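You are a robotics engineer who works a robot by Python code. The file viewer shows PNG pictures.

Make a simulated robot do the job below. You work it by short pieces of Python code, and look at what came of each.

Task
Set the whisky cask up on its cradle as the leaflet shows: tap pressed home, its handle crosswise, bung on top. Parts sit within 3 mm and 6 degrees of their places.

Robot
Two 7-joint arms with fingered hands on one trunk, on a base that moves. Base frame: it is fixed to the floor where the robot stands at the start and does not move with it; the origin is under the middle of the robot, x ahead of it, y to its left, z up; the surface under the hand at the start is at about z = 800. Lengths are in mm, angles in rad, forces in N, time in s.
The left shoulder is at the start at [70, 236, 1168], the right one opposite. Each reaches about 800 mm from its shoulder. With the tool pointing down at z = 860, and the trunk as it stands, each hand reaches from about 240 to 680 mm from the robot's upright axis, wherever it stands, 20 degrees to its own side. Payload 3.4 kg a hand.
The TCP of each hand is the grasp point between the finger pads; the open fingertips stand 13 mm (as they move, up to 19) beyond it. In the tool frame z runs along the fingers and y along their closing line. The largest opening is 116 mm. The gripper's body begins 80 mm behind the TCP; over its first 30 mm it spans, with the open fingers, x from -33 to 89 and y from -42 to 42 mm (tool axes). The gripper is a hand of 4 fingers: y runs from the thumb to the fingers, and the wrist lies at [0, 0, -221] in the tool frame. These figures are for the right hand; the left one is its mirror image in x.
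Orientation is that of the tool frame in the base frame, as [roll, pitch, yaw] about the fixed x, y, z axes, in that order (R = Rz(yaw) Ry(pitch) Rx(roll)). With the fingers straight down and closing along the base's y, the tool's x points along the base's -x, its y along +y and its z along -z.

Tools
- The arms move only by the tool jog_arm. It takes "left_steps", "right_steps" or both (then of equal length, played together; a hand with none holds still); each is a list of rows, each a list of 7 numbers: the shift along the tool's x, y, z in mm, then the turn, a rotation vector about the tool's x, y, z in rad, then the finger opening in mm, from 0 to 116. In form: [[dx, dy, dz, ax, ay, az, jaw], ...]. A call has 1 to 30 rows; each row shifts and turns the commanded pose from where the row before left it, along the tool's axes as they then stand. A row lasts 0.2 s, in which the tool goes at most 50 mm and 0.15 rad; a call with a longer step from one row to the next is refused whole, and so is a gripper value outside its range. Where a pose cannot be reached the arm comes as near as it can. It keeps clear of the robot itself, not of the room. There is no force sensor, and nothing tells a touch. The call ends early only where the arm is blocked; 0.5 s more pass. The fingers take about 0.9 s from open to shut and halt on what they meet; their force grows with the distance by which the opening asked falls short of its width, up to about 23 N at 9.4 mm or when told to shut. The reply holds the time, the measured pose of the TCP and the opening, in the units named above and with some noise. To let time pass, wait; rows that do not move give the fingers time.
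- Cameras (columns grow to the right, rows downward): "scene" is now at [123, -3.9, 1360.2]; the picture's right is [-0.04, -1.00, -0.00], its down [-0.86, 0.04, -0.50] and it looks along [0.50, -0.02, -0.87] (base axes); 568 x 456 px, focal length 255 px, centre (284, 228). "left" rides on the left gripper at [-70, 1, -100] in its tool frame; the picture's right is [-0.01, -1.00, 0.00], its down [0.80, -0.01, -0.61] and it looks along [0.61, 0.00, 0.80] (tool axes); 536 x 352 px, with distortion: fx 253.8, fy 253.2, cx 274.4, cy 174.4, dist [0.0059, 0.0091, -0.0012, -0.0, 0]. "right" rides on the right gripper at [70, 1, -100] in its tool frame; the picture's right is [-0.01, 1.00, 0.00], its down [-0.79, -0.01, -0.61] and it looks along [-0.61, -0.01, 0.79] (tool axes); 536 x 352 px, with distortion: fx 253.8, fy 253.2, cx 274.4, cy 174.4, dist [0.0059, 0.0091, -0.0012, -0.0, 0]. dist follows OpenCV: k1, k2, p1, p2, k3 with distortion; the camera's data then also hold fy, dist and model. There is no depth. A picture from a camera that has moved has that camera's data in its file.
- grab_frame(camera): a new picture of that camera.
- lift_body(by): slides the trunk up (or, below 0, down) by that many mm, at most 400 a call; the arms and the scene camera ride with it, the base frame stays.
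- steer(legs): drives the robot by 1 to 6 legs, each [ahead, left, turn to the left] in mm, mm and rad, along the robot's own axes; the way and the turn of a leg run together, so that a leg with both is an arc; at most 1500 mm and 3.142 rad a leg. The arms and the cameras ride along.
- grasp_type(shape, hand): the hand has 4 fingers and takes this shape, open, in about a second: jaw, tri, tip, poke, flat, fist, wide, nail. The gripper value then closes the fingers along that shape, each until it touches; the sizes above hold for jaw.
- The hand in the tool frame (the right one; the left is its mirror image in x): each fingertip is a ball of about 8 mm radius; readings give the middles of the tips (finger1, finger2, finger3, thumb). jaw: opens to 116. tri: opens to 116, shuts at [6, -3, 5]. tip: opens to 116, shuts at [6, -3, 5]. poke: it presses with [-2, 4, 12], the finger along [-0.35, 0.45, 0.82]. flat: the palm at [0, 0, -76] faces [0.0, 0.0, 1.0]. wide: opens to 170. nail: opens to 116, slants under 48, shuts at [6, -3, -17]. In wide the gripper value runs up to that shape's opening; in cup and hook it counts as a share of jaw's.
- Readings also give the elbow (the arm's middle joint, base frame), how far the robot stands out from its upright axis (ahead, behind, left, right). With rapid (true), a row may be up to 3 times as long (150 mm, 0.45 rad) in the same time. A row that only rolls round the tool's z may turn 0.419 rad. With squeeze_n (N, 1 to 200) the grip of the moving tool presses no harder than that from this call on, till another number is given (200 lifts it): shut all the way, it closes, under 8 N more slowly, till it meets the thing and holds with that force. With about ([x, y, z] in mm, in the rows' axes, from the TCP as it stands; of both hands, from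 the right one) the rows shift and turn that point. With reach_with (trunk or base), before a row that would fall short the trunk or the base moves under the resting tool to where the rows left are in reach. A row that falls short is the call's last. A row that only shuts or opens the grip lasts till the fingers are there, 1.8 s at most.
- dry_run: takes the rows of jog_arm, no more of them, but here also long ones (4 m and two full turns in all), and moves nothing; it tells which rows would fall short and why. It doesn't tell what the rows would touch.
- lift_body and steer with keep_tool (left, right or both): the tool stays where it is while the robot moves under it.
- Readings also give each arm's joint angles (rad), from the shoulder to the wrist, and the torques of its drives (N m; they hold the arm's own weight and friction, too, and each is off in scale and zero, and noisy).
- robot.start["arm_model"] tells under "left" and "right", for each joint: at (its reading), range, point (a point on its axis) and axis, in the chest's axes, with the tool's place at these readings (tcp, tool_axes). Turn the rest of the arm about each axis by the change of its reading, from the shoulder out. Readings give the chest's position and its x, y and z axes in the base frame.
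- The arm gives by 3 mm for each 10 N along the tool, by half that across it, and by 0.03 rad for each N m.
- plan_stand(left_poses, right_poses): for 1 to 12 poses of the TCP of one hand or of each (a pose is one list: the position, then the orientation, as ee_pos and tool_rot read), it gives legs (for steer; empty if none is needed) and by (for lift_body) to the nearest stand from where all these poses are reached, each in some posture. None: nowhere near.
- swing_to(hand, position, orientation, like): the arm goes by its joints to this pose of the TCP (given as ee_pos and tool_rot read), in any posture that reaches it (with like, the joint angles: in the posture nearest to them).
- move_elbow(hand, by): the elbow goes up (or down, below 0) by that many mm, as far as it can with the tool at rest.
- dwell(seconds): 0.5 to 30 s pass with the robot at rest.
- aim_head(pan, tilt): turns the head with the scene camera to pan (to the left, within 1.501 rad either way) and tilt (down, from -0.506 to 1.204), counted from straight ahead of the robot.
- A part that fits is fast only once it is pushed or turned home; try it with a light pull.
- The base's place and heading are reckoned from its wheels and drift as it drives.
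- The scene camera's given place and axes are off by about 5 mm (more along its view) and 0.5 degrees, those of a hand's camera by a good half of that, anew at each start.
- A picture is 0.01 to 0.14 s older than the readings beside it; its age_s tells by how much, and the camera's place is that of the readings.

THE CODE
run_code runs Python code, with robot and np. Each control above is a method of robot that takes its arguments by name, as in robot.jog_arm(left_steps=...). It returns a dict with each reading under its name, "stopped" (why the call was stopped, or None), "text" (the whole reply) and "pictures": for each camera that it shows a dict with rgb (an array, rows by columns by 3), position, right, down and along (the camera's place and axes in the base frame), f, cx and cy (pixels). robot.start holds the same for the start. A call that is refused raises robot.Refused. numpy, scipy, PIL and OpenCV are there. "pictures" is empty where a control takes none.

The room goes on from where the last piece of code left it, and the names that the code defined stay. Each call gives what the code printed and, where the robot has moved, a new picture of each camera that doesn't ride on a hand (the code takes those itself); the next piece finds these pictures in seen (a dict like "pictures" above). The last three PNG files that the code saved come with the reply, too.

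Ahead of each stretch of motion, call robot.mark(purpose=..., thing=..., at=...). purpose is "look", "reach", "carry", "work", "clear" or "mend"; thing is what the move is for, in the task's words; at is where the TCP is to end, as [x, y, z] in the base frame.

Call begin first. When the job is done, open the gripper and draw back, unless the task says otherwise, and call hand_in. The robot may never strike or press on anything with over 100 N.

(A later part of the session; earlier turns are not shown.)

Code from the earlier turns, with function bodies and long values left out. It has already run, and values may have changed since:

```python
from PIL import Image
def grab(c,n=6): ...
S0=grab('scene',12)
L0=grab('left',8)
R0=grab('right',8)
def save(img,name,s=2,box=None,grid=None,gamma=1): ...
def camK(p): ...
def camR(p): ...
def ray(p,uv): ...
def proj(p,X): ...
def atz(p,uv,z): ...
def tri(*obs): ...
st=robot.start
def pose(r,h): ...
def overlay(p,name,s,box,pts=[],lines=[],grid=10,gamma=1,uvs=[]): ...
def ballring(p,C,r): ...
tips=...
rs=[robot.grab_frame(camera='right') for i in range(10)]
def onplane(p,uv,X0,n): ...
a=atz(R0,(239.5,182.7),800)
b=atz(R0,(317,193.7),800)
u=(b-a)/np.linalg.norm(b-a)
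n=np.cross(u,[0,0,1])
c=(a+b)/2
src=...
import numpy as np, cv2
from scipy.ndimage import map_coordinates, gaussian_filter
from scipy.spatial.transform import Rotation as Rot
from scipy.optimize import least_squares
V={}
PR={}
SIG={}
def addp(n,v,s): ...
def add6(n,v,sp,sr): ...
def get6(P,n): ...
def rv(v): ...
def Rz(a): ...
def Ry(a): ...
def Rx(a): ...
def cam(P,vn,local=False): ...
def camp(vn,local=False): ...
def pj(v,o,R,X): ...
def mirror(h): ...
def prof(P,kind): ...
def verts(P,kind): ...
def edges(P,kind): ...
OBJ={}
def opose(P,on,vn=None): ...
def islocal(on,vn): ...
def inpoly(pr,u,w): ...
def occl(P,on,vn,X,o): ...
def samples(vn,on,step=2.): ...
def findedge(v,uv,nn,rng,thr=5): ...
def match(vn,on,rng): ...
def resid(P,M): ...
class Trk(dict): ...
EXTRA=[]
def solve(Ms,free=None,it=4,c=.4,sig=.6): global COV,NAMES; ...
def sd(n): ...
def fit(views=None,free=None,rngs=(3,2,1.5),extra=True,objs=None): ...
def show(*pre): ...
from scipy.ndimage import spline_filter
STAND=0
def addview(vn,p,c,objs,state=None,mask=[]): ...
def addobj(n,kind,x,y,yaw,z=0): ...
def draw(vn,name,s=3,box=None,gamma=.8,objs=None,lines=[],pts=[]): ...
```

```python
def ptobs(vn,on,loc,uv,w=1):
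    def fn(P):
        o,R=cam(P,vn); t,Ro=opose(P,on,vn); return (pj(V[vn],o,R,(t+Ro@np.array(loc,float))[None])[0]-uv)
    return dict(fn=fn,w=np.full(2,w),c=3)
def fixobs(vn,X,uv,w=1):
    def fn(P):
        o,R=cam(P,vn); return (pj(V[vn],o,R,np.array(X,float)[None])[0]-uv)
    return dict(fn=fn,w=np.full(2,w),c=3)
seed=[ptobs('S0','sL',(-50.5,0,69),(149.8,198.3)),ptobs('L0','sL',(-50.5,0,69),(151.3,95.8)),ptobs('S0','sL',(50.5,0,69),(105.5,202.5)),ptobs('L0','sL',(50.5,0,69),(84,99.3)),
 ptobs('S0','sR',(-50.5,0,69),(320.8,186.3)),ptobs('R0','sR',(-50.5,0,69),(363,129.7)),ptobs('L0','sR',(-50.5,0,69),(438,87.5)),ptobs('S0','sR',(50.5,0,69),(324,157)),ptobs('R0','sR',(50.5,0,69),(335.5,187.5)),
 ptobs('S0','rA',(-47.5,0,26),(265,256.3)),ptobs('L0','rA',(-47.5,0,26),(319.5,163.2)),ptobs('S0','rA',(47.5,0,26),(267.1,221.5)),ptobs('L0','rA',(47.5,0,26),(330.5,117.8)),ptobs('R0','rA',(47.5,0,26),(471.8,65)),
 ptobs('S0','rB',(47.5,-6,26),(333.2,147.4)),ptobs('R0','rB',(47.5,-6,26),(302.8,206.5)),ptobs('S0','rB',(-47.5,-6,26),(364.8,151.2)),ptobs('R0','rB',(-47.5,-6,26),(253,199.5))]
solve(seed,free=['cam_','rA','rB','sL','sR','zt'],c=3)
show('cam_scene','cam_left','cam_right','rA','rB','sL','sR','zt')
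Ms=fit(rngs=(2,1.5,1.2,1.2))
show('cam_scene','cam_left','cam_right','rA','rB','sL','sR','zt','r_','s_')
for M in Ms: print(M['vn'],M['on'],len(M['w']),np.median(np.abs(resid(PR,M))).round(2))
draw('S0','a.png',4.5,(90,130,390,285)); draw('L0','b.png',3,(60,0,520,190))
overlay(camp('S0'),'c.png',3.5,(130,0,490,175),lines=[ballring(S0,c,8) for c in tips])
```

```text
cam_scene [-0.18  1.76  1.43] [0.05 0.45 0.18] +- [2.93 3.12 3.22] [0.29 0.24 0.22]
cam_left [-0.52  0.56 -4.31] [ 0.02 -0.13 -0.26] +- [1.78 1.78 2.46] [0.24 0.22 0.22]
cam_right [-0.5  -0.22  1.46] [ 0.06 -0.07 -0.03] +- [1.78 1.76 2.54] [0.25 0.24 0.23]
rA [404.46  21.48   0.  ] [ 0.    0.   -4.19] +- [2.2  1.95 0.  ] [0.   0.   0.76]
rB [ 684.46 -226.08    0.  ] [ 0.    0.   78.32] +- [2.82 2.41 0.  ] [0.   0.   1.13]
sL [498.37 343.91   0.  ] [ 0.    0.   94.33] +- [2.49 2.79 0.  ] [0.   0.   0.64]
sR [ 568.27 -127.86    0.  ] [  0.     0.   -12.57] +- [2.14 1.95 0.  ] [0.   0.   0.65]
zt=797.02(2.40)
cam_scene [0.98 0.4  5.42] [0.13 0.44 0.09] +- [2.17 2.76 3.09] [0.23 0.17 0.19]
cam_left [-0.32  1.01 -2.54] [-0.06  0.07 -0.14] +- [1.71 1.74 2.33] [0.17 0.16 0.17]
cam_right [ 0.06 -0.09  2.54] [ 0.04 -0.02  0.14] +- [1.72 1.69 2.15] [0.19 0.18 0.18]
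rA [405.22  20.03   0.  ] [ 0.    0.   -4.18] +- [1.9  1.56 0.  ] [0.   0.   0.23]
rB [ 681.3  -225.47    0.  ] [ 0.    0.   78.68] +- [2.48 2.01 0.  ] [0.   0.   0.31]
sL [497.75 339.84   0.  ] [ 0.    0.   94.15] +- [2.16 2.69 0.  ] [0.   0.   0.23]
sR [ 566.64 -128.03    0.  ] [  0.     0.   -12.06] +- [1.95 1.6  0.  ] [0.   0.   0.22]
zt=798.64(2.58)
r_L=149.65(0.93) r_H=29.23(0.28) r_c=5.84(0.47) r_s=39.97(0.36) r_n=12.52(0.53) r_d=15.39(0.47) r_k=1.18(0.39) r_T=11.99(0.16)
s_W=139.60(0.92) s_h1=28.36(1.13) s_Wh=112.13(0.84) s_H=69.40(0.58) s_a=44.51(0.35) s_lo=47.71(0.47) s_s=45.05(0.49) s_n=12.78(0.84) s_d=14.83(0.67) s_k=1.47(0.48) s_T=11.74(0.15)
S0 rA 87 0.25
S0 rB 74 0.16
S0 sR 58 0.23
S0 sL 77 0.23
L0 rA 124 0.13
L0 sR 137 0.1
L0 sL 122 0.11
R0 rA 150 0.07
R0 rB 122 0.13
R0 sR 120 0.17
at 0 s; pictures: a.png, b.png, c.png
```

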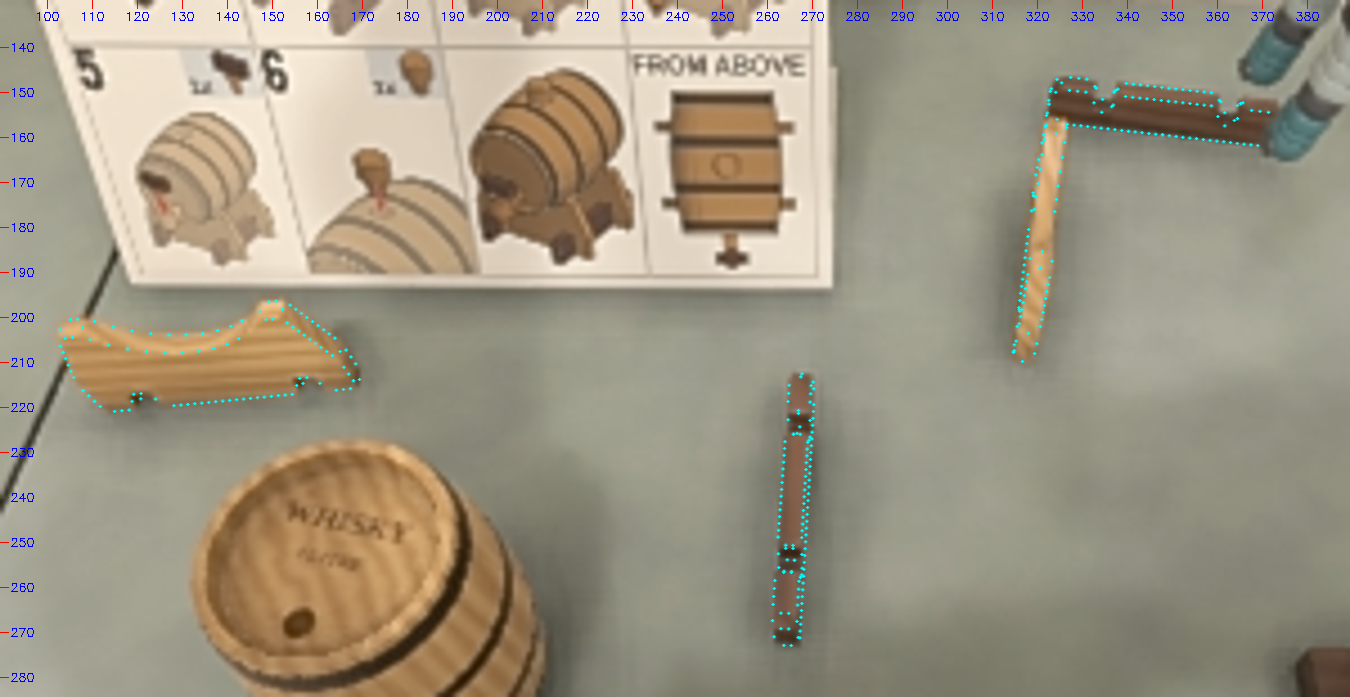

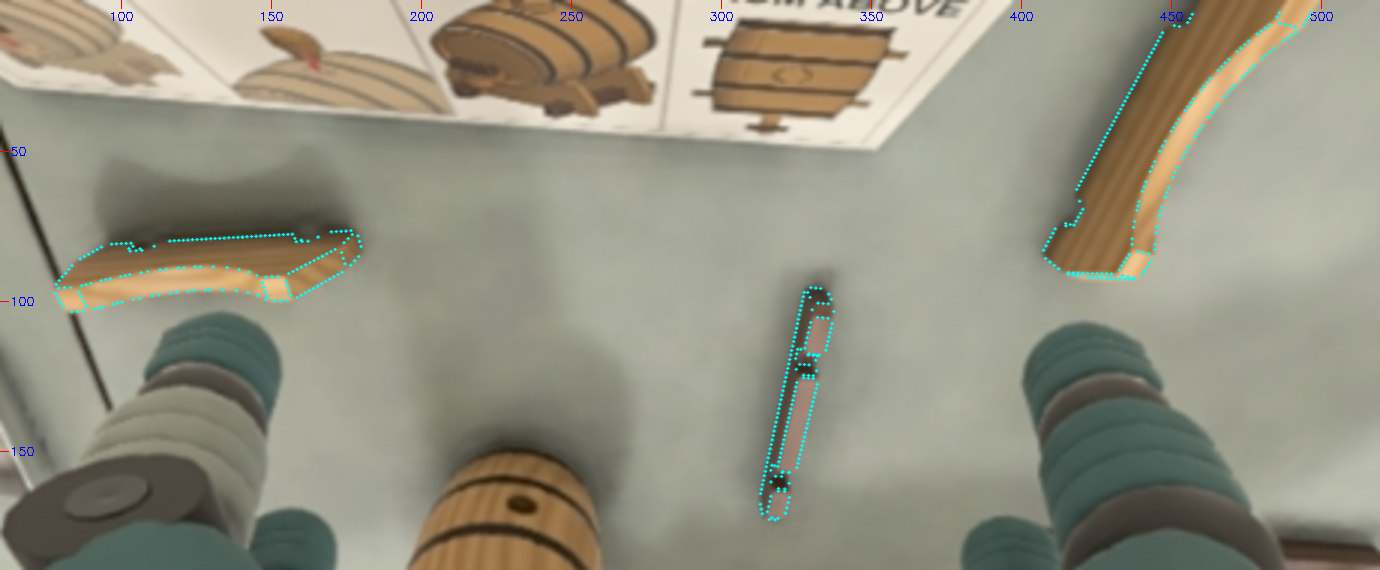

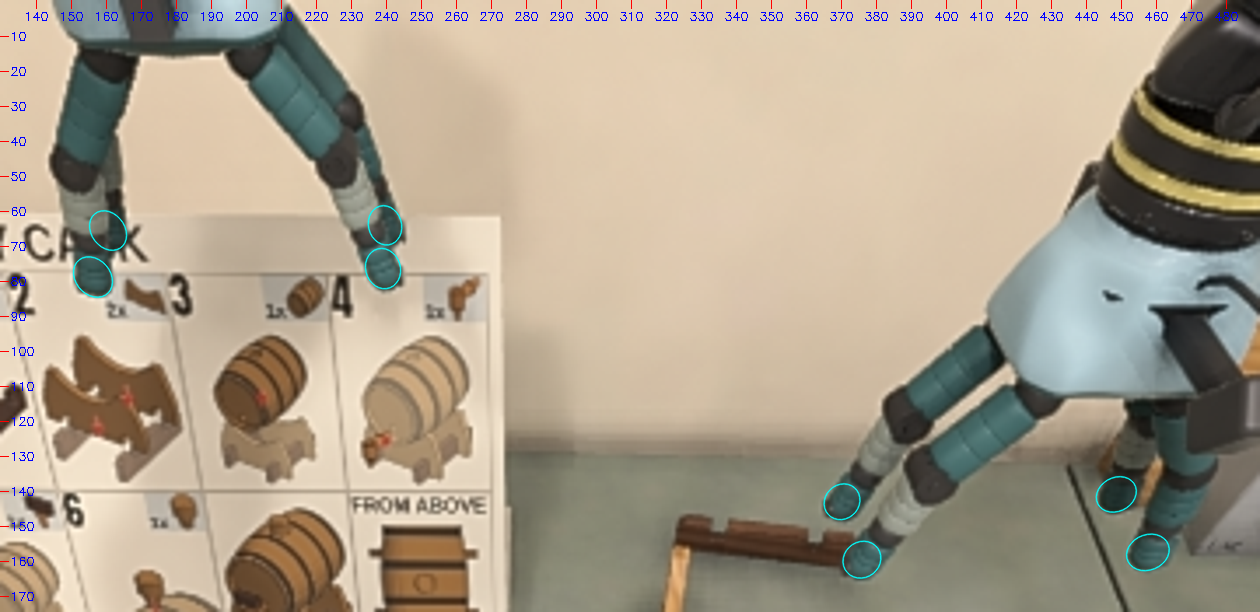

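```python
src2=r'''
def curvematch(vn,fX,ts,rng,vis=None,local=False,usemask=True,thr=5,wt=1):
    # fX(P,o,ts)->points ; returns a match dict
    v=V[vn]; o,R=cam(PR,vn,local); ts=np.array(ts,float); X=fX(PR,o,ts); ok=((X-o)@R[:,2])>15
    if vis is not None: ok&=vis(PR,o,ts)
    ts=ts[ok]
    if len(ts)==0: return None
    X=fX(PR,o,ts); uv=pj(v,o,R,X); tg=pj(v,o,R,fX(PR,o,ts+1e-3))-uv; tg/=np.linalg.norm(tg,axis=1)[:,None]+1e-12; nn=np.c_[-tg[:,1],tg[:,0]]
    h,w=v['img'].shape[:2]; ok=(uv[:,0]>3)&(uv[:,0]<w-4)&(uv[:,1]>3)&(uv[:,1]<h-4)
    ts,uv,nn=ts[ok],uv[ok],nn[ok]
    if usemask and len(ts): ok=~v['mask'][np.round(uv[:,1]).astype(int),np.round(uv[:,0]).astype(int)]; ts,uv,nn=ts[ok],uv[ok],nn[ok]
    keep=[];last=None
    for i in range(len(ts)):
        if last is None or np.linalg.norm(uv[i]-last)>1.8: keep.append(i); last=uv[i]
    ts,uv,nn=ts[keep],uv[keep],nn[keep]
    if len(ts)==0: return None
    m,ok,w=findedge(v,uv,nn,rng,thr); uv0=uv; ts,m,nn,w=ts[ok],m[ok],nn[ok],w[ok]
    if len(ts)==0: return None
    def fn(P):
        o,R=cam(P,vn,local); return ((pj(v,o,R,fX(P,o,ts))-m)*nn).sum(1)
    return dict(fn=fn,w=w*wt,vn=vn,uv=uv0,m=m)
def tipmatches(vn,rng,tipsl=None,arc=(-10,100)):
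    v=V[vn]; h=v['cam']; t,Rt=v['tool'][h]; out=[]
    # tool pose that goes with the camera pose as given
    Rt=v['R']@MOUNT[h][1].T; t=v['o']-Rt@MOUNT[h][0]
    for q in (tipsl if tipsl is not None else v['state'][h+'_fingertips']):
        C=t+Rt@np.array(q,float); sgn=-np.sign(((C-v['o'])@v['R'][:,0]))
        def fX(P,o,ts,C=C,sgn=sgn):
            d=C-o; D=np.linalg.norm(d); d=d/D; a=v['R'][:,0]-d*(v['R'][:,0]@d); a=a/np.linalg.norm(a); b=np.cross(a,d)
            r=P['tip_r']; rr=r*np.sqrt(1-r*r/D/D)
            return C-d*r*r/D+rr*(np.outer(np.cos(ts),a*sgn)+np.outer(np.sin(ts),b))
        M=curvematch(vn,fX,np.radians(np.arange(arc[0],arc[1],3)),rng,local=True,usemask=False,wt=.3)
        if M: out.append(M)
    return out
# cask: own frame z along the axis to the tap head, x towards the bung hole, origin in the middle
def ckr(P,z): return P['c_R']-(P['c_R']-P['c_r'])*(z/P['c_h'])**2
def gpose(P,on,vn=None):
    q=get6(P,on); ob=OBJ[on]
    if ob.get('hand'):
        t,R=V[vn]['tool'][ob['hand']]; return t+R@q[:3],R@rv(q[3:])@ob['R0']
    if ob.get('stands'): return np.array([q[0],q[1],P['zt']+P['c_h']]),Rz(q[5])
    return q[:3],rv(q[3:])@ob['R0']
def caskmatches(vn,on,rng,parts=('hoop','rim','sil','tap','bung')):
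    out=[]; loc=islocal(on,vn); T=np.radians(np.arange(0,360,1.))
    def W(P,x): t,R=gpose(P,on,vn); return x@R.T+t
    def Lo(P,o): t,R=gpose(P,on,vn); return (o-t)@R
    def ring(zf,rf): return lambda P,o,ts: W(P,np.c_[rf(P)*np.cos(ts),rf(P)*np.sin(ts),np.full(len(ts),zf(P))])
    def sidevis(zf,m=.2):
        def f(P,o,ts):
            z=zf(P); r=ckr(P,z); k=2*(P['c_R']-P['c_r'])*z/P['c_h']**2; n=np.c_[np.cos(ts),np.sin(ts),np.full(len(ts),k)]
            d=Lo(P,o)-np.c_[r*np.cos(ts),r*np.sin(ts),np.full(len(ts),z)]; return (n*d).sum(1)/np.linalg.norm(d,axis=1)>m
        return f
    o,_=cam(PR,vn,loc); ol=Lo(PR,o)
    if 'hoop' in parts:
        for s in (1,-1):
            for k in ('c_z1','c_z2','c_z3','c_z4'):
                if k=='c_z4' and s*ol[2]<0: continue
                zf=lambda P,s=s,k=k: s*P[k]
                out.append(curvematch(vn,ring(zf,lambda P,zf=zf: ckr(P,zf(P))+.4),T,rng,sidevis(zf),loc,thr=12))
    for s in (1,-1):
      if s*ol[2]>PR['c_h'] and 'rim' in parts:
        zf=lambda P,s=s: s*P['c_h']; sv=sidevis(zf,-.1)
        out.append(curvematch(vn,ring(zf,lambda P:P['c_r']),T,rng,lambda P,o,ts,sv=sv:~sv(P,o,ts),loc))
        out.append(curvematch(vn,ring(zf,lambda P:P['c_ri']),T,rng,None,loc,wt=.3))
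    if ol[2]>PR['c_h']+10 and 'tap' in parts:
        out.append(curvematch(vn,lambda P,o,ts:W(P,np.c_[-P['c_e']+P['c_rt']*np.cos(ts),P['c_rt']*np.sin(ts),np.full(len(ts),P['c_zh'])]),T,rng,None,loc,wt=2))
    if 'bung' in parts and (ol[0]-PR['c_R'])/np.linalg.norm(ol)>.25:
        def fb(P,o,ts):
            y=P['c_rb']*np.cos(ts); z=P['c_rb']*np.sin(ts); return W(P,np.c_[np.sqrt(ckr(P,z)**2-y*y),y,z])
        out.append(curvematch(vn,fb,T,rng,None,loc,wt=2))
    if 'sil' in parts:
        for s in (1,-1):
            def cs(P,o,z):
                l=Lo(P,o); k=2*(P['c_R']-P['c_r'])*z/P['c_h']**2; return (ckr(P,z)-k*(l[2]-z))/np.hypot(l[0],l[1]),np.arctan2(l[1],l[0])
            def fs(P,o,z,s=s):
                c,a0=cs(P,o,z); a=a0+s*np.arccos(np.clip(c,-.999,.999)); r=ckr(P,z); return W(P,np.c_[r*np.cos(a),r*np.sin(a),z])
            out.append(curvematch(vn,fs,np.arange(-PR['c_h']+8,PR['c_h']-8,.5),rng,lambda P,o,z:np.abs(cs(P,o,z)[0])<.97,loc,wt=.6))
    return [M for M in out if M]
def drawM(vn,Ms,name,s=3,box=None,gamma=.8,lines=[],pts=[]):
    draw(vn,name,s,box,gamma,lines=lines,pts=pts); a=np.array(Image.open(name)); box=box or (0,0)
    for M in Ms:
        if M['vn']==vn and 'uv' in M:
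            for uv in M['uv']: cv2.circle(a,(int(((uv[0]-box[0]+.5)*s-.5)*16),int(((uv[1]-box[1]+.5)*s-.5)*16)),16,(0,255,255),-1,cv2.LINE_AA,4)
    Image.fromarray(a).save(name)
GEN=[]  # (view, function(rng)->matches)
def fit(views=None,free=None,rngs=(3,2,1.5),objs=None,gen=True):
    for rng in rngs:
        Ms=[match(vn,on,rng) for vn in (views or V) for on in V[vn]['objs'] if objs is None or on in objs]; Ms=[M for M in Ms if M]
        if gen:
            for vn,on,g in GEN:
                if (views is None or vn in views) and (objs is None or on in objs): Ms+=g(rng)
        solve(Ms+EXTRA,free,c=max(.35,rng/4))
    return Ms
'''
exec(src2)
MOUNT={}
for h,vn in [('left','L0'),('right','R0')]:
    t,R=pose(st,h); MOUNT[h]=(R.T@(V[vn]['o']-t),R.T@V[vn]['R']); print(h,MOUNT[h][0],'\n',np.round(MOUNT[h][1],4).tolist())
addp('tip_r',8,.5)
nom=[[19.2,66,5],[-19.2,66,5],[-19.2,-66,5],[19.2,-66,5]]
S,L=camp('S0'),camp('L0')
print(tri((S,(155.9,268.1)),(L,(219.9,229.6))))
pts=np.array([atz(S,uv,940) for uv in [(132,259),(167,227.3),(140,240),(185,232),(192,250),(155,279.5),(175,274),(138,274)]]+[atz(L,uv,940) for uv in [(191,215),(225,241.3),(252.5,222),(220,199),(200,232),(245,234)]])
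print(pts)
for q in (pts[:8],pts[8:]):
    print(least_squares(lambda x:np.hypot(q[:,0]-x[0],q[:,1]-x[1])-x[2],[320,200,45]).x)
```

```text
left [ -70.2     1.08 -100.28] 
 [[-0.0089, 0.7962, 0.6049], [-1.0, -0.0085, -0.0036], [0.0022, -0.6049, 0.7963]]
right [ 68.9    0.68 -99.86] 
 [[-0.0099, -0.7947, -0.607], [1.0, -0.0085, -0.0052], [-0.0011, -0.607, 0.7947]]
(array([295.49, 203.65, 940.63]), [array([-0.1, -0. ]), array([ 0., -0.])])
[[314.69 248.92 940.  ]
 [376.71 199.52 940.  ]
 [351.87 243.71 940.  ]
 [365.02 164.39 940.  ]
 [327.38 146.59 940.  ]
 [275.36 201.28 940.  ]
 [283.56 169.45 940.  ]
 [286.43 231.96 940.  ]
 [330.32 246.78 940.  ]
 [262.85 198.59 940.  ]
 [314.78 147.07 940.  ]
 [366.72 195.18 940.  ]
 [287.9  239.21 940.  ]
 [283.59 161.46 940.  ]]
[326.09 198.56  51.53]
[315.76 198.22  50.7 ]
at 0 s; pictures: none, as the robot has not moved
```

```python
for k,v in dict(R=58,r=50,h=74,ri=43,z1=20,z2=27,z3=63,z4=71,e=27,rt=6,zh=67,rb=7.5).items(): addp('c_'+k,v,4)
OBJ['ck']=dict(kind='cask',stands=True); add6('ck',[322,198,0,0,0,np.radians(-12)],[10,10,0],[0,0,.2])
Ms=caskmatches('S0','ck',2)+caskmatches('L0','ck',2)+tipmatches('L0',3,nom)+tipmatches('R0',3,nom)
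drawM('S0',Ms,'a.png',9,(120,215,225,315)); drawM('L0',Ms,'b.png',9,(175,140,275,250)); drawM('R0',Ms,'c.png',3.5,(80,80,470,230))
```

```text
at 0 s; pictures: a.png, b.png, c.png
```

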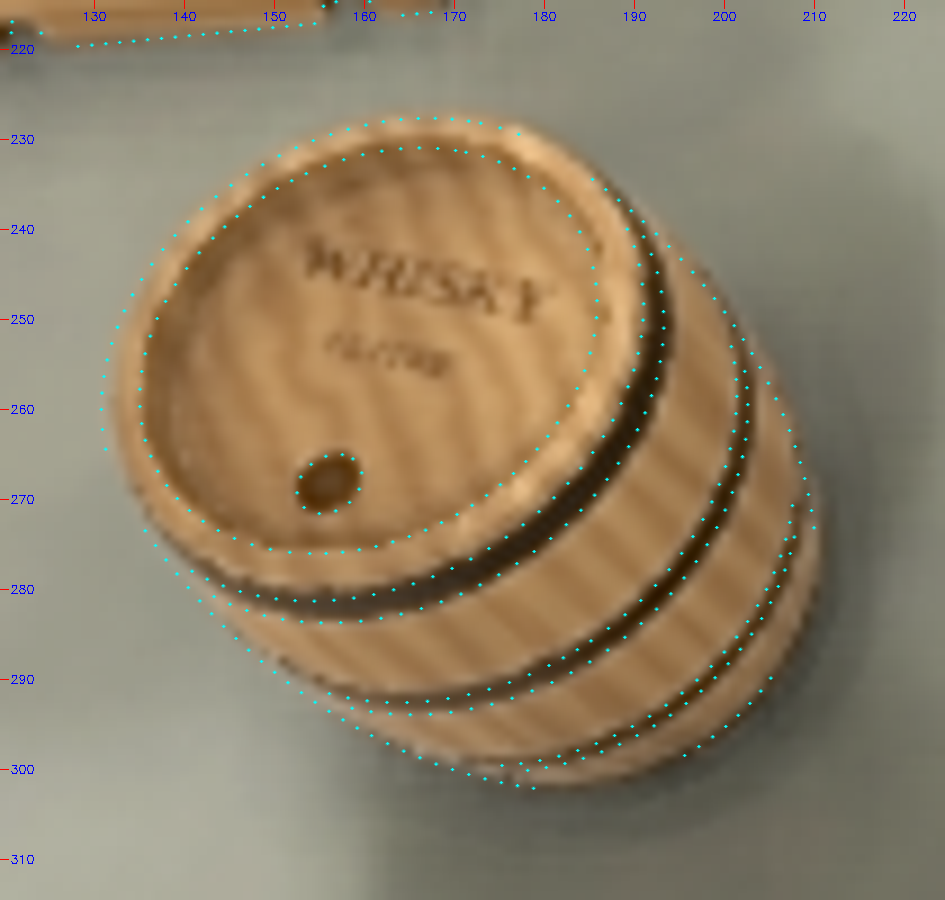

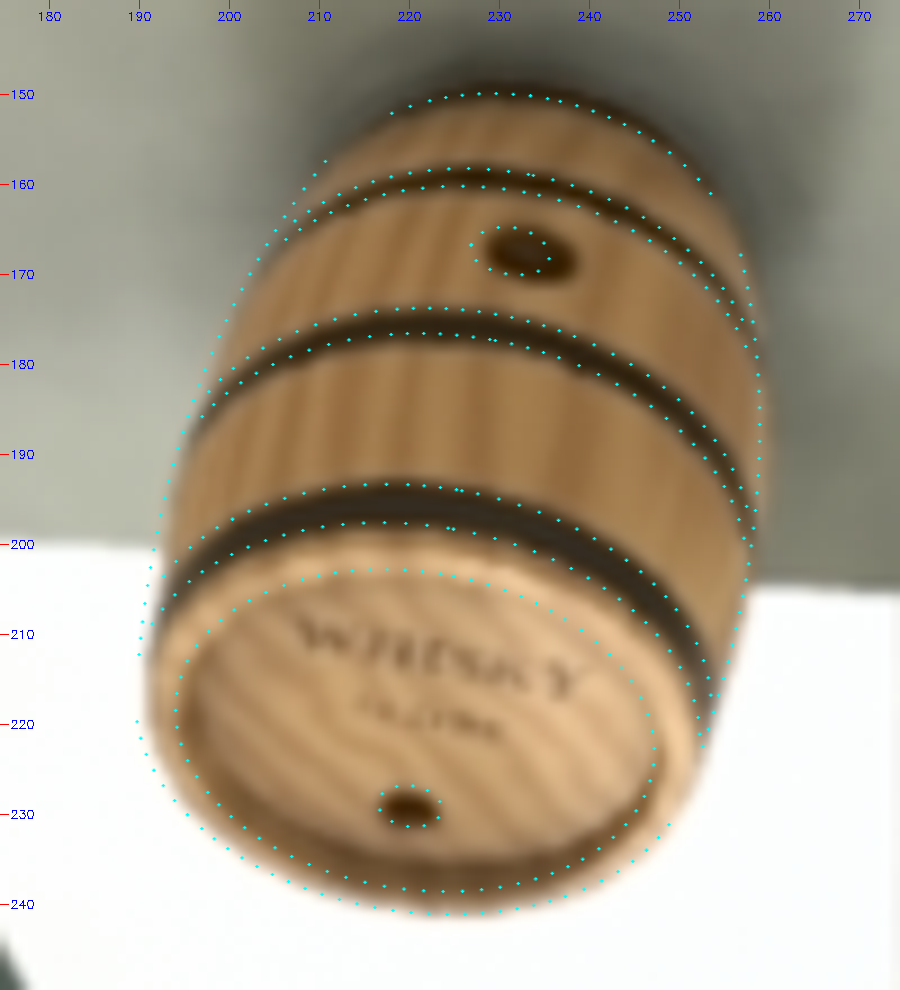

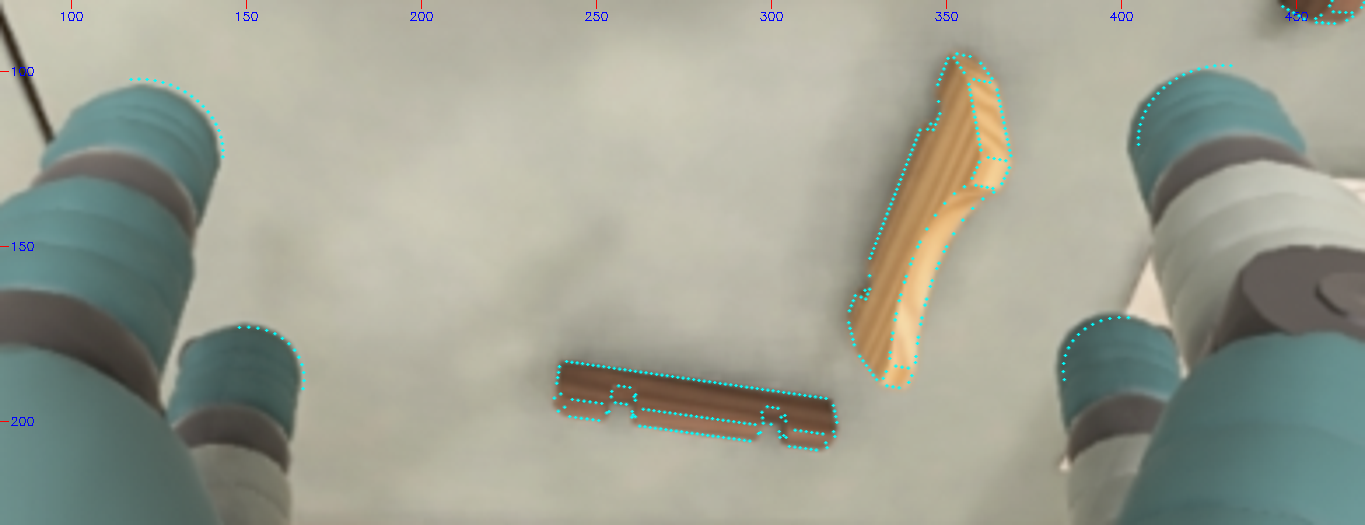

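```python
MOUNT['left']=(np.array([-70,1,-100.]),MOUNT['left'][1]); MOUNT['right']=(np.array([70,1,-100.]),MOUNT['right'][1])
GEN.clear()
for vn in ['S0','L0']: GEN.append((vn,'ck',lambda r,vn=vn:caskmatches(vn,'ck',r)))
for vn in ['R0','L0']: GEN.append((vn,'tips',lambda r,vn=vn:tipmatches(vn,r+1.5,nom)))
PR['ck.5']=np.radians(-15); PR['ck.1']=197
Ms=fit(rngs=(2,1.5,1.2,1.2))
show('cam_scene','cam_left','cam_right','rA','rB','sL','sR','ck','zt','r_','s_','c_','tip')
drawM('S0',Ms,'a.png',9,(120,215,225,315)); drawM('L0',Ms,'b.png',9,(175,140,275,250)); drawM('R0',Ms,'c.png',3.5,(80,80,470,230))
AM=st['arm_model']
def fk(h,q):
    m=AM[h]; pts=np.array(m['point']+[m['tcp']],float); ax=np.array(m['axis'],float); R=np.array(m['tool_axes'],float).T
    for i in range(7):
        a=ax[i]/np.linalg.norm(ax[i]); Q=rv(a*(q[i]-m['at'][i])); pts[i+1:]=(pts[i+1:]-pts[i])@Q.T+pts[i]; ax[i+1:]=ax[i+1:]@Q.T; R=Q@R
    return pts,R
def ik(h,t,R,chest,q0,wreg=3):
    lo,hi=np.array(AM[h]['range']).T
    def f(q):
        p,Rq=fk(h,q); return np.r_[p[-1]+chest-t,200*Rot.from_matrix(Rq@R.T).as_rotvec(),wreg*(q-q0),30*np.maximum(0,np.maximum(lo+.2-q,q-hi+.2))]
    s=least_squares(f,np.clip(q0,lo+1e-3,hi-1e-3),bounds=(lo,hi)); p,_=fk(h,s.x)
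    return s.x,np.linalg.norm(s.fun[:6]),p+chest
def Rdown(head,tilt=0):
    # tool x at this heading (deg); tilt>0 leans the fingers towards tool +x
    return Rz(np.radians(head))@np.diag([1.,-1,-1])@Ry(np.radians(tilt))
```

```text
cam_scene [-0.48  0.14  4.86] [0.19 0.5  0.09] +- [1.18 1.41 1.12] [0.13 0.12 0.13]
cam_left [-0.58  0.89 -3.99] [-0.13  0.04 -0.14] +- [0.35 0.4  0.5 ] [0.13 0.12 0.09]
cam_right [0.66 0.73 1.79] [-0.03 -0.03  0.18] +- [0.41 0.44 0.47] [0.16 0.14 0.09]
rA [405.77  20.58   0.  ] [ 0.    0.   -4.18] +- [0.71 0.58 0.  ] [0.   0.   0.17]
rB [ 681.95 -224.93    0.  ] [ 0.    0.   78.64] +- [1.12 0.85 0.  ] [0.   0.   0.25]
sL [498.3  340.31   0.  ] [ 0.    0.   94.15] +- [0.79 1.11 0.  ] [0.   0.   0.17]
sR [ 567.25 -127.42    0.  ] [  0.     0.   -12.06] +- [0.66 0.56 0.  ] [0.   0.   0.16]
ck [322.91 196.96   0.  ] [  0.     0.   -14.62] +- [0.88 0.77 0.  ] [0.   0.   0.32]
zt=799.96(1.29)
r_L=149.72(0.61) r_H=29.24(0.23) r_c=5.83(0.47) r_s=40.02(0.30) r_n=12.54(0.52) r_d=15.42(0.44) r_k=1.19(0.38) r_T=11.98(0.15)
s_W=139.60(0.61) s_h1=28.31(1.11) s_Wh=112.15(0.61) s_H=69.34(0.44) s_a=44.52(0.27) s_lo=47.64(0.39) s_s=45.03(0.43) s_n=12.74(0.84) s_d=14.75(0.66) s_k=1.45(0.48) s_T=11.74(0.14)
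c_R=57.81(0.19) c_r=48.71(0.23) c_h=74.84(0.33) c_ri=43.78(0.23) c_z1=19.29(0.24) c_z2=28.83(0.24) c_z3=61.13(0.30) c_z4=70.94(0.36) c_e=27.95(0.30) c_rt=5.80(0.19) c_zh=67.00(0.43) c_rb=8.87(0.26)
tip_r=7.68(0.24)
at 0 s; pictures: a.png, b.png, c.png
```

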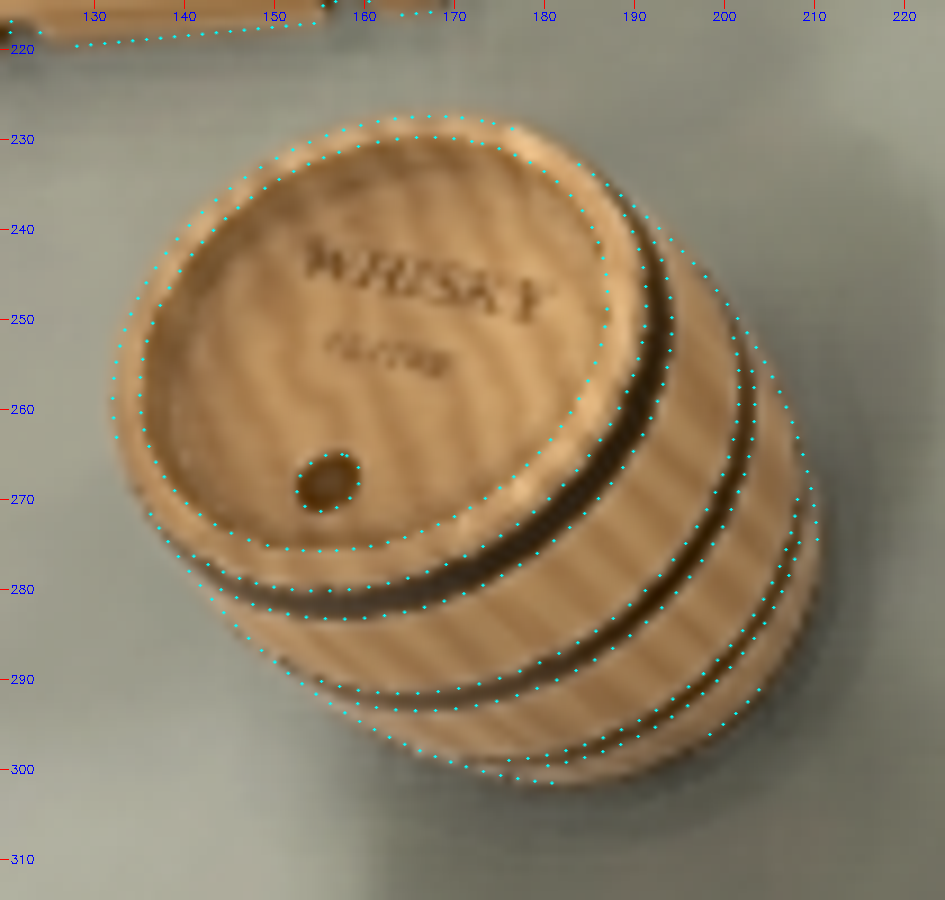

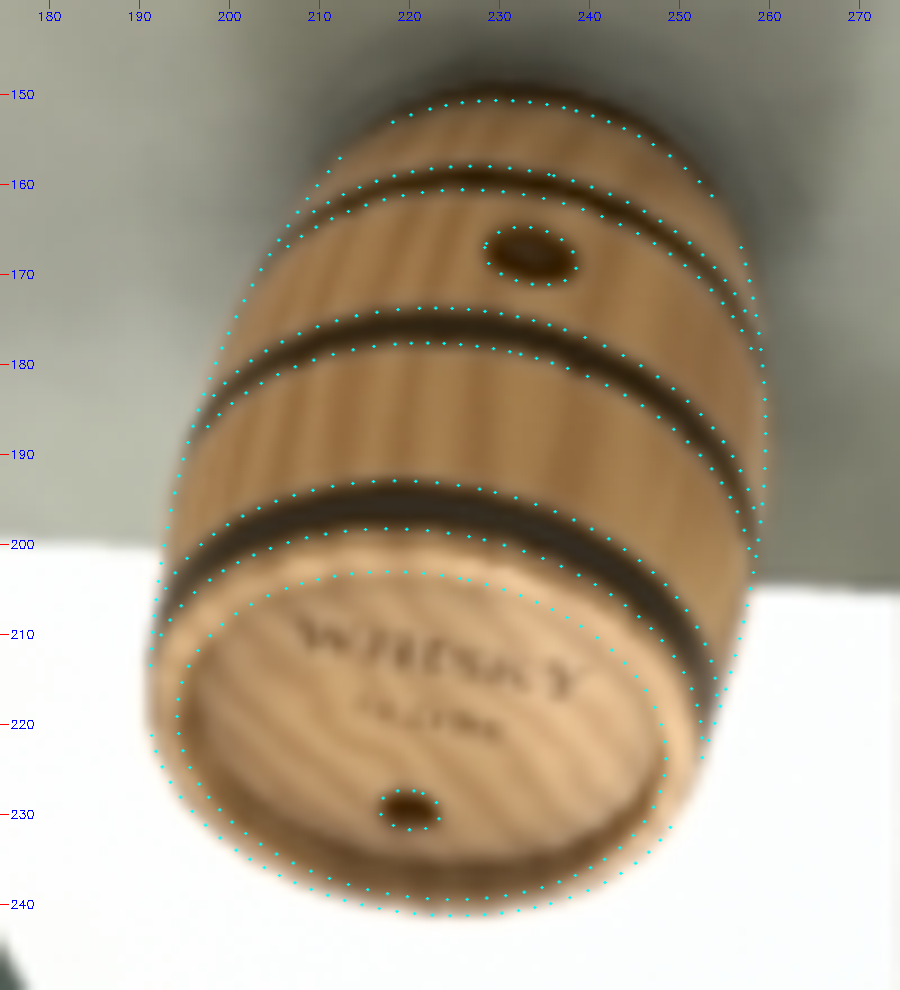

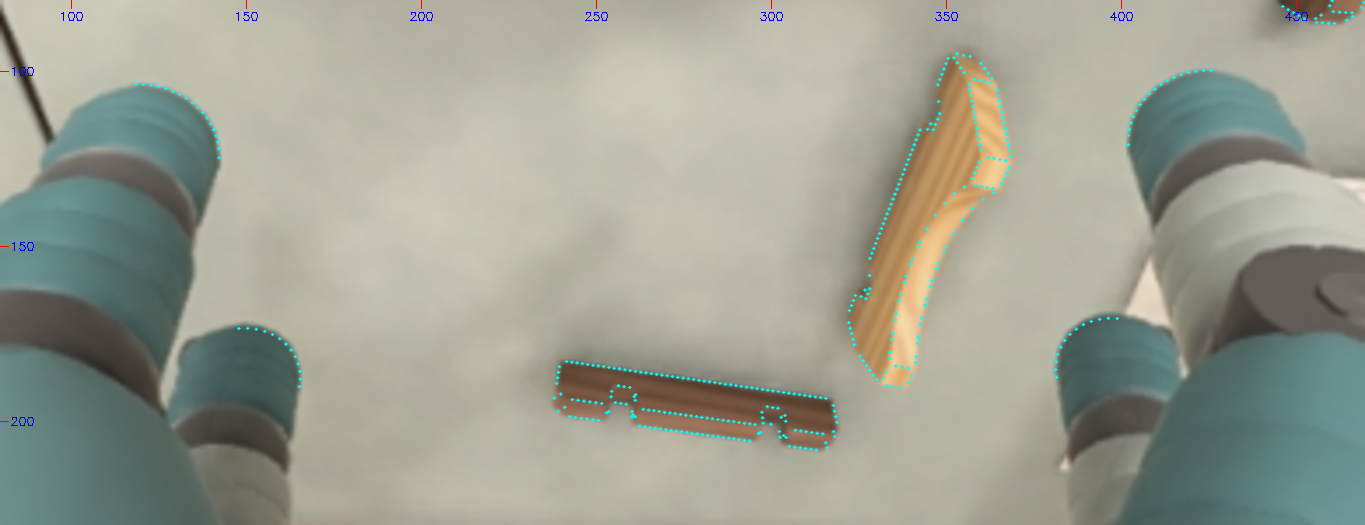

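```python
qL=np.array(st['left_joint angles']); qR=np.array(st['right_joint angles'])
def chain(h,q,poses,chest):
    t0=fk(h,q)[0][-1]+chest; R0=fk(h,q)[1]
    for nm,t,R in poses:
        w=Rot.from_matrix(R@R0.T).as_rotvec(); t=np.array(t,float)
        for a in np.linspace(0,1,7)[1:]: q,e,p=ik(h,t0+a*(t-t0),rv(a*w)@R0,chest,q)
        print('  ',h,nm,q,'err %.1f'%e,'elbow',p[3].round(),'ext %.0f'%np.linalg.norm(p[5]-p[1])); t0,R0=t,R
    return q
for bx,dz in [(90,0),(110,0),(80,-70)]:
    print(bx,dz); ch=np.array([2.8+bx,-1.6,1168.3+dz])
    chain('right',qR,[('rB',(682,-225,820),Rdown(258.6)),('put',(399,-69,820),Rdown(355.8)),('sR',(567,-127,835),Rdown(348)),('putfar',(442,-27,835),Rdown(265.8))],ch)
    chain('left',qL,[('sL',(498,340,835),Rdown(274)),('putnear',(363,-21,835),Rdown(265.8))],ch)
def eul(R): return list(Rot.from_matrix(R).as_euler('xyz'))
print(robot.plan_stand(right_poses=[[682,-225,820]+eul(Rdown(258.6)),[399,-69,820]+eul(Rdown(355.8)),[442,-27,835]+eul(Rdown(265.8))],left_poses=[[363,-21,835]+eul(Rdown(265.8))])['text'])
def rows(t0,R0,way,g0,vmax=40,wmax=.12):
    out=[];t,R,g=t0,R0,g0
    for w in way:
        t1,R1,g1=np.array(w[0],float),w[1],w[2]; v=w[3] if len(w)>3 else vmax
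        r=Rot.from_matrix(R1@R.T).as_rotvec(); n=max(1,int(np.ceil(max(np.linalg.norm(t1-t)/v,np.linalg.norm(r)/wmax)-1e-6)))
        ta,Ra=t,R
        for k in range(1,n+1):
            tb=t+(t1-t)*k/n; Rb=rv(r*k/n)@R
            out.append([*(Ra.T@(tb-ta)),*Rot.from_matrix(Ra.T@Rb).as_rotvec(),g+(g1-g)*k/n]); ta,Ra=tb,Rb
        t,R,g=t1,R1,g1
    return [[float(x) for x in r] for r in out]
t,R=pose(st,'right')
for x in [600,580,560]:
    print(x,robot.dry_run(right_steps=rows(t,R,[((x,-225,820),Rdown(258.6),50)],116,150,.45))['text'])
```

```text
90 0
   right rB [ 1.3   0.48 -1.5   0.96 -1.74  1.39  0.68] err 0.1 elbow [ 406. -339. 1102.] ext 538
   right put [ 1.28  0.6  -1.75  2.18 -1.97  1.43  0.13] err 0.0 elbow [ 389. -369. 1095.] ext 319
   right sR [ 1.35  0.61 -1.64  1.63 -1.76  1.39 -0.32] err 0.0 elbow [ 393. -371. 1115.] ext 437
   right putfar [ 1.2   0.44 -1.58  1.96 -1.94  1.54  1.6 ] err 0.0 elbow [ 401. -329. 1075.] ext 370
   left sL [ 1.37  1.33 -1.71  1.95 -1.74  1.29  0.72] err 0.0 elbow [ 250.  494. 1146.] ext 372
   left putnear [ 1.25  0.26 -1.71  2.06 -1.94  1.53  1.76] err 0.0 elbow [ 416.  278. 1081.] ext 346
110 0
   right rB [ 1.29  0.57 -1.51  1.13 -1.75  1.39  0.76] err 0.0 elbow [ 416. -360. 1102.] ext 519
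   right put [ 1.27  0.61 -1.77  2.24 -2.    1.44  0.19] err 0.0 elbow [ 408. -370. 1092.] ext 305
   right sR [ 1.35  0.65 -1.65  1.73 -1.78  1.39 -0.26] err 0.0 elbow [ 408. -380. 1116.] ext 418
   right putfar [ 1.18  0.45 -1.59  2.03 -1.96  1.56  1.65] err 0.0 elbow [ 419. -331. 1072.] ext 355
   left sL [ 1.37  1.39 -1.73  2.03 -1.76  1.28  0.75] err 0.0 elbow [ 255.  499. 1149.] ext 354
   left putnear [ 1.23  0.25 -1.72  2.11 -1.97  1.55  1.82] err 0.0 elbow [ 435.  275. 1075.] ext 335
80 -70
   right rB [ 1.42  0.49 -1.5   0.98 -1.68  1.51  0.69] err 0.1 elbow [ 401. -342. 1064.] ext 536
   right put [ 1.4   0.62 -1.62  2.23 -1.77  1.54  0.12] err 0.0 elbow [ 384. -373. 1058.] ext 306
   right sR [ 1.45  0.62 -1.56  1.65 -1.67  1.53 -0.33] err 0.0 elbow [ 387. -373. 1072.] ext 434
   right putfar [ 1.38  0.45 -1.53  1.99 -1.74  1.6   1.61] err 0.0 elbow [ 404. -329. 1052.] ext 363
   left sL [ 1.56  1.34 -1.69  1.97 -1.62  1.45  0.7 ] err 0.0 elbow [ 238.  495. 1094.] ext 367
   left putnear [ 1.5   0.26 -1.66  2.11 -1.68  1.52  1.78] err 0.0 elbow [ 420.  278. 1077.] ext 336
legs: [[150.0, 0.0, 0.0]]
by: 0.0
600 every row is in reach
right fingertips at the last pose, as now bent (base frame): [[530.0, -230.0, 816.0], [538.0, -192.0, 816.0], [667.0, -219.0, 816.0], [660.0, -256.0, 816.0]]
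580 every row is in reach
right fingertips at the last pose, as now bent (base frame): [[511.0, -230.0, 816.0], [518.0, -192.0, 816.0], [647.0, -219.0, 816.0], [640.0, -256.0, 816.0]]
560 every row is in reach
right fingertips at the last pose, as now bent (base frame): [[490.0, -230.0, 815.0], [498.0, -192.0, 815.0], [627.0, -219.0, 816.0], [620.0, -256.0, 816.0]]
at 0 s; pictures: scene
```

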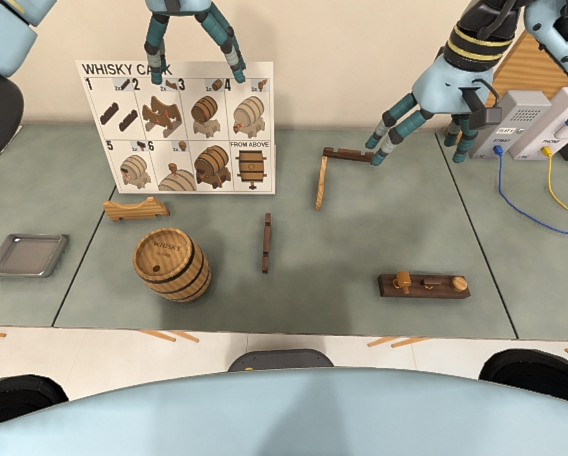

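```python
from scipy.interpolate import PchipInterpolator
Rr=camp('R0'); print('wall',atz(Rr,(270,235),800),atz(camp('S0'),(300,130),800))
LOG=[]; ST=st
def upd(r):
    global ST
    ST=r; LOG.append(r)
    if r.get('stopped'): print('STOPPED',r['stopped'])
    return r
def tool(h):
    p=robot.grab_frame(camera=h)['pictures'][h]; Rt=camR(p)@MOUNT[h][1].T; return np.array(p['position'])-Rt@MOUNT[h][0],Rt
def rep(h):
    t,R=pose(ST,h); t2,R2=tool(h)
    print(h,'ee',t,'cam-ee',t2-t,np.degrees(Rot.from_matrix(R2@R.T).as_rotvec()),'x',R[:,0].round(3).tolist(),'z',R[:,2].round(3).tolist(),'w',ST[h+'_grip_width'],'q',ST[h+'_joint angles'],'t',ST['t'])
def path(t0,R0,g0,way,v=40,w=.12,n=None):
    # smooth path through waypoints (t,R,g) with eased ends
    T=[t0]+[np.array(a[0],float) for a in way]; Rs=[R0]+[a[1] for a in way]; G=[g0]+[a[2] for a in way]
    rr=[Rot.from_matrix(Rs[i+1]@Rs[i].T).as_rotvec() for i in range(len(way))]
    d=[max(np.linalg.norm(T[i+1]-T[i])/v,np.linalg.norm(rr[i])/w,.3) for i in range(len(way))]; s=np.r_[0,np.cumsum(d)]
    f=PchipInterpolator(s,np.c_[np.array(T),G]); N=n or int(np.ceil(s[-1]+(1 if s[-1]>2.5 else 0)))
    while True:
        sp=np.ones(N)
        if N>3: sp[0]=.55; sp[-1]=.45
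        ss=np.cumsum(sp)/sp.sum()*s[-1]; out=[]; ta,Ra=t0,R0
        for x in ss:
            i=min(len(way)-1,max(0,np.searchsorted(s,x)-1)); Rb=rv(rr[i]*(x-s[i])/d[i])@Rs[i]; y=f(min(x,s[-1])); tb=y[:3]
            out.append([float(z) for z in [*(Ra.T@(tb-ta)),*Rot.from_matrix(Ra.T@Rb).as_rotvec(),np.clip(y[3],0,170)]]); ta,Ra=tb,Rb
        a=np.array(out)
        if np.linalg.norm(a[:,:3],axis=1).max()<49.5 and np.linalg.norm(a[:,3:6],axis=1).max()<.148: return out
        N+=1
GR={'left':116,'right':116}; CMD={}
def plan(left=None,right=None,v=40,w=.12):
    W={h:x for h,x in (('left',left),('right',right)) if x}; S={h:tool(h) for h in W}
    Rw={h:path(*S[h],GR[h],W[h],v,w) for h in W}; N=max(len(x) for x in Rw.values())
    return {h+'_steps':path(*S[h],GR[h],W[h],v,w,N) for h in W}
def go(left=None,right=None,v=40,w=.12,**kw):
    a=plan(left,right,v,w); r=upd(robot.jog_arm(**a,**kw))
    for h,x in (('left',left),('right',right)):
        if x:
            GR[h]=x[-1][2]; t,R=tool(h); CMD[h]=(np.array(x[-1][0],float),x[-1][1])
            print(h,len(a[h+'_steps']),'rows, err',t-x[-1][0],np.degrees(Rot.from_matrix(R@x[-1][1].T).as_rotvec())); rep(h)
    return r
def snap(vn,c,objs=[],n=6,mask=[]):
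    p=grab(c,n); addview(vn,p,c,objs,ST,mask); V[vn]['tool']={h:tool(h) for h in ['left','right']}; return p
robot.mark(purpose='reach',thing='far rail',at=[682,-225,820])
r=upd(robot.steer(legs=[[90,0,0]])); print(r['text'])
STAND=1; add6('stand1',np.zeros(6),[4,4,.3],[.0005,.0005,.01])
rep('left'); rep('right')
snap('R1','right',['rB','sR']); snap('L1','left',['rA'])
go(right=[((675,-225,925),Rdown(258.6),50)])
snap('R2','right',['rB','sR']); snap('S2','scene',['rA','sL'])
draw('R2','a.png',2.5); draw('R1','b.png',2.5); draw('L1','c.png',2.5)
```

```text
wall [ 812.4  -244.13  800.  ] [812.34 -94.17 800.  ]
t: 1.9
left_ee_pos: [654.7, 113.9, 1125.6]
left_tool_rot: [3.14, -0.004, 3.141]
left_grip_width: 115.8
left_shape: jaw
left_fingertips: [[-19.3, 66.4, 4.8], [19.5, 65.8, 5.1], [19.2, -66.5, 4.3], [-19.3, -65.8, 5.0]]
left_joint angles: [1.775, 0.258, -1.276, 0.967, -1.604, 1.967, -0.84]
left_joint torques: [15.42, -0.16, 3.71, 0.35, -0.08, -0.15, -0.01]
left_elbow: [425.1, 278.2, 1231.5]
right_ee_pos: [519.3, -229.6, 1068.5]
right_tool_rot: [3.14, -0.002, -3.141]
right_grip_width: 116.0
right_shape: jaw
right_fingertips: [[19.1, 65.5, 4.4], [-19.2, 65.8, 5.2], [-19.1, -66.3, 5.7], [19.5, -65.9, 5.2]]
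right_joint angles: [1.433, 0.939, -1.018, 1.927, -1.491, 2.011, 2.555]
right_joint torques: [9.37, 0.27, 5.77, -0.62, -0.08, -0.08, -0.11]
right_elbow: [340.3, -443.9, 1157.9]
trunk travel left (down, up): [-675.0, 265.0]
robot x, y, heading: [89.9, 1.3, -0.002]
stands out: [660.0, 263.0, 353.0, 518.0]
chest position: [92.6, 0.4, 1168.7]
chest axes: [[1.0, 0.0004, -0.0025], [-0.0004, 1.0, 0.0007], [0.0025, -0.0007, 1.0]]
head pan, tilt: [-0.042, 1.044]
left ee [ 654.7  113.9 1125.6] cam-ee [ 0.63 -0.36  0.09] [-0.14 -0.08  0.1 ] x [-1.0, 0.001, 0.004] z [-0.004, 0.002, -1.0] w 115.8 q [1.775, 0.258, -1.276, 0.967, -1.604, 1.967, -0.84] t 1.9
right ee [ 519.3 -229.6 1068.5] cam-ee [ 1.83 -1.73 -1.38] [-0.11 -0.13  0.05] x [-1.0, -0.001, 0.002] z [-0.002, 0.002, -1.0] w 116.0 q [1.433, 0.939, -1.018, 1.927, -1.491, 2.011, 2.555] t 1.9
right 13 rows, err [-1.91  1.34 -0.26] [ 0.16 -0.19 -0.21]
right ee [ 672.  -223.8  926.1] cam-ee [ 1.09  0.14 -1.36] [ 0.04 -0.2   0.09] x [-0.203, -0.979, -0.002] z [-0.0, 0.002, -1.0] w 49.6 q [1.403, 0.599, -1.36, 1.197, -1.744, 1.623, 0.784] t 5.9
at 6 s; pictures: scene, a.png, b.png, c.png
```

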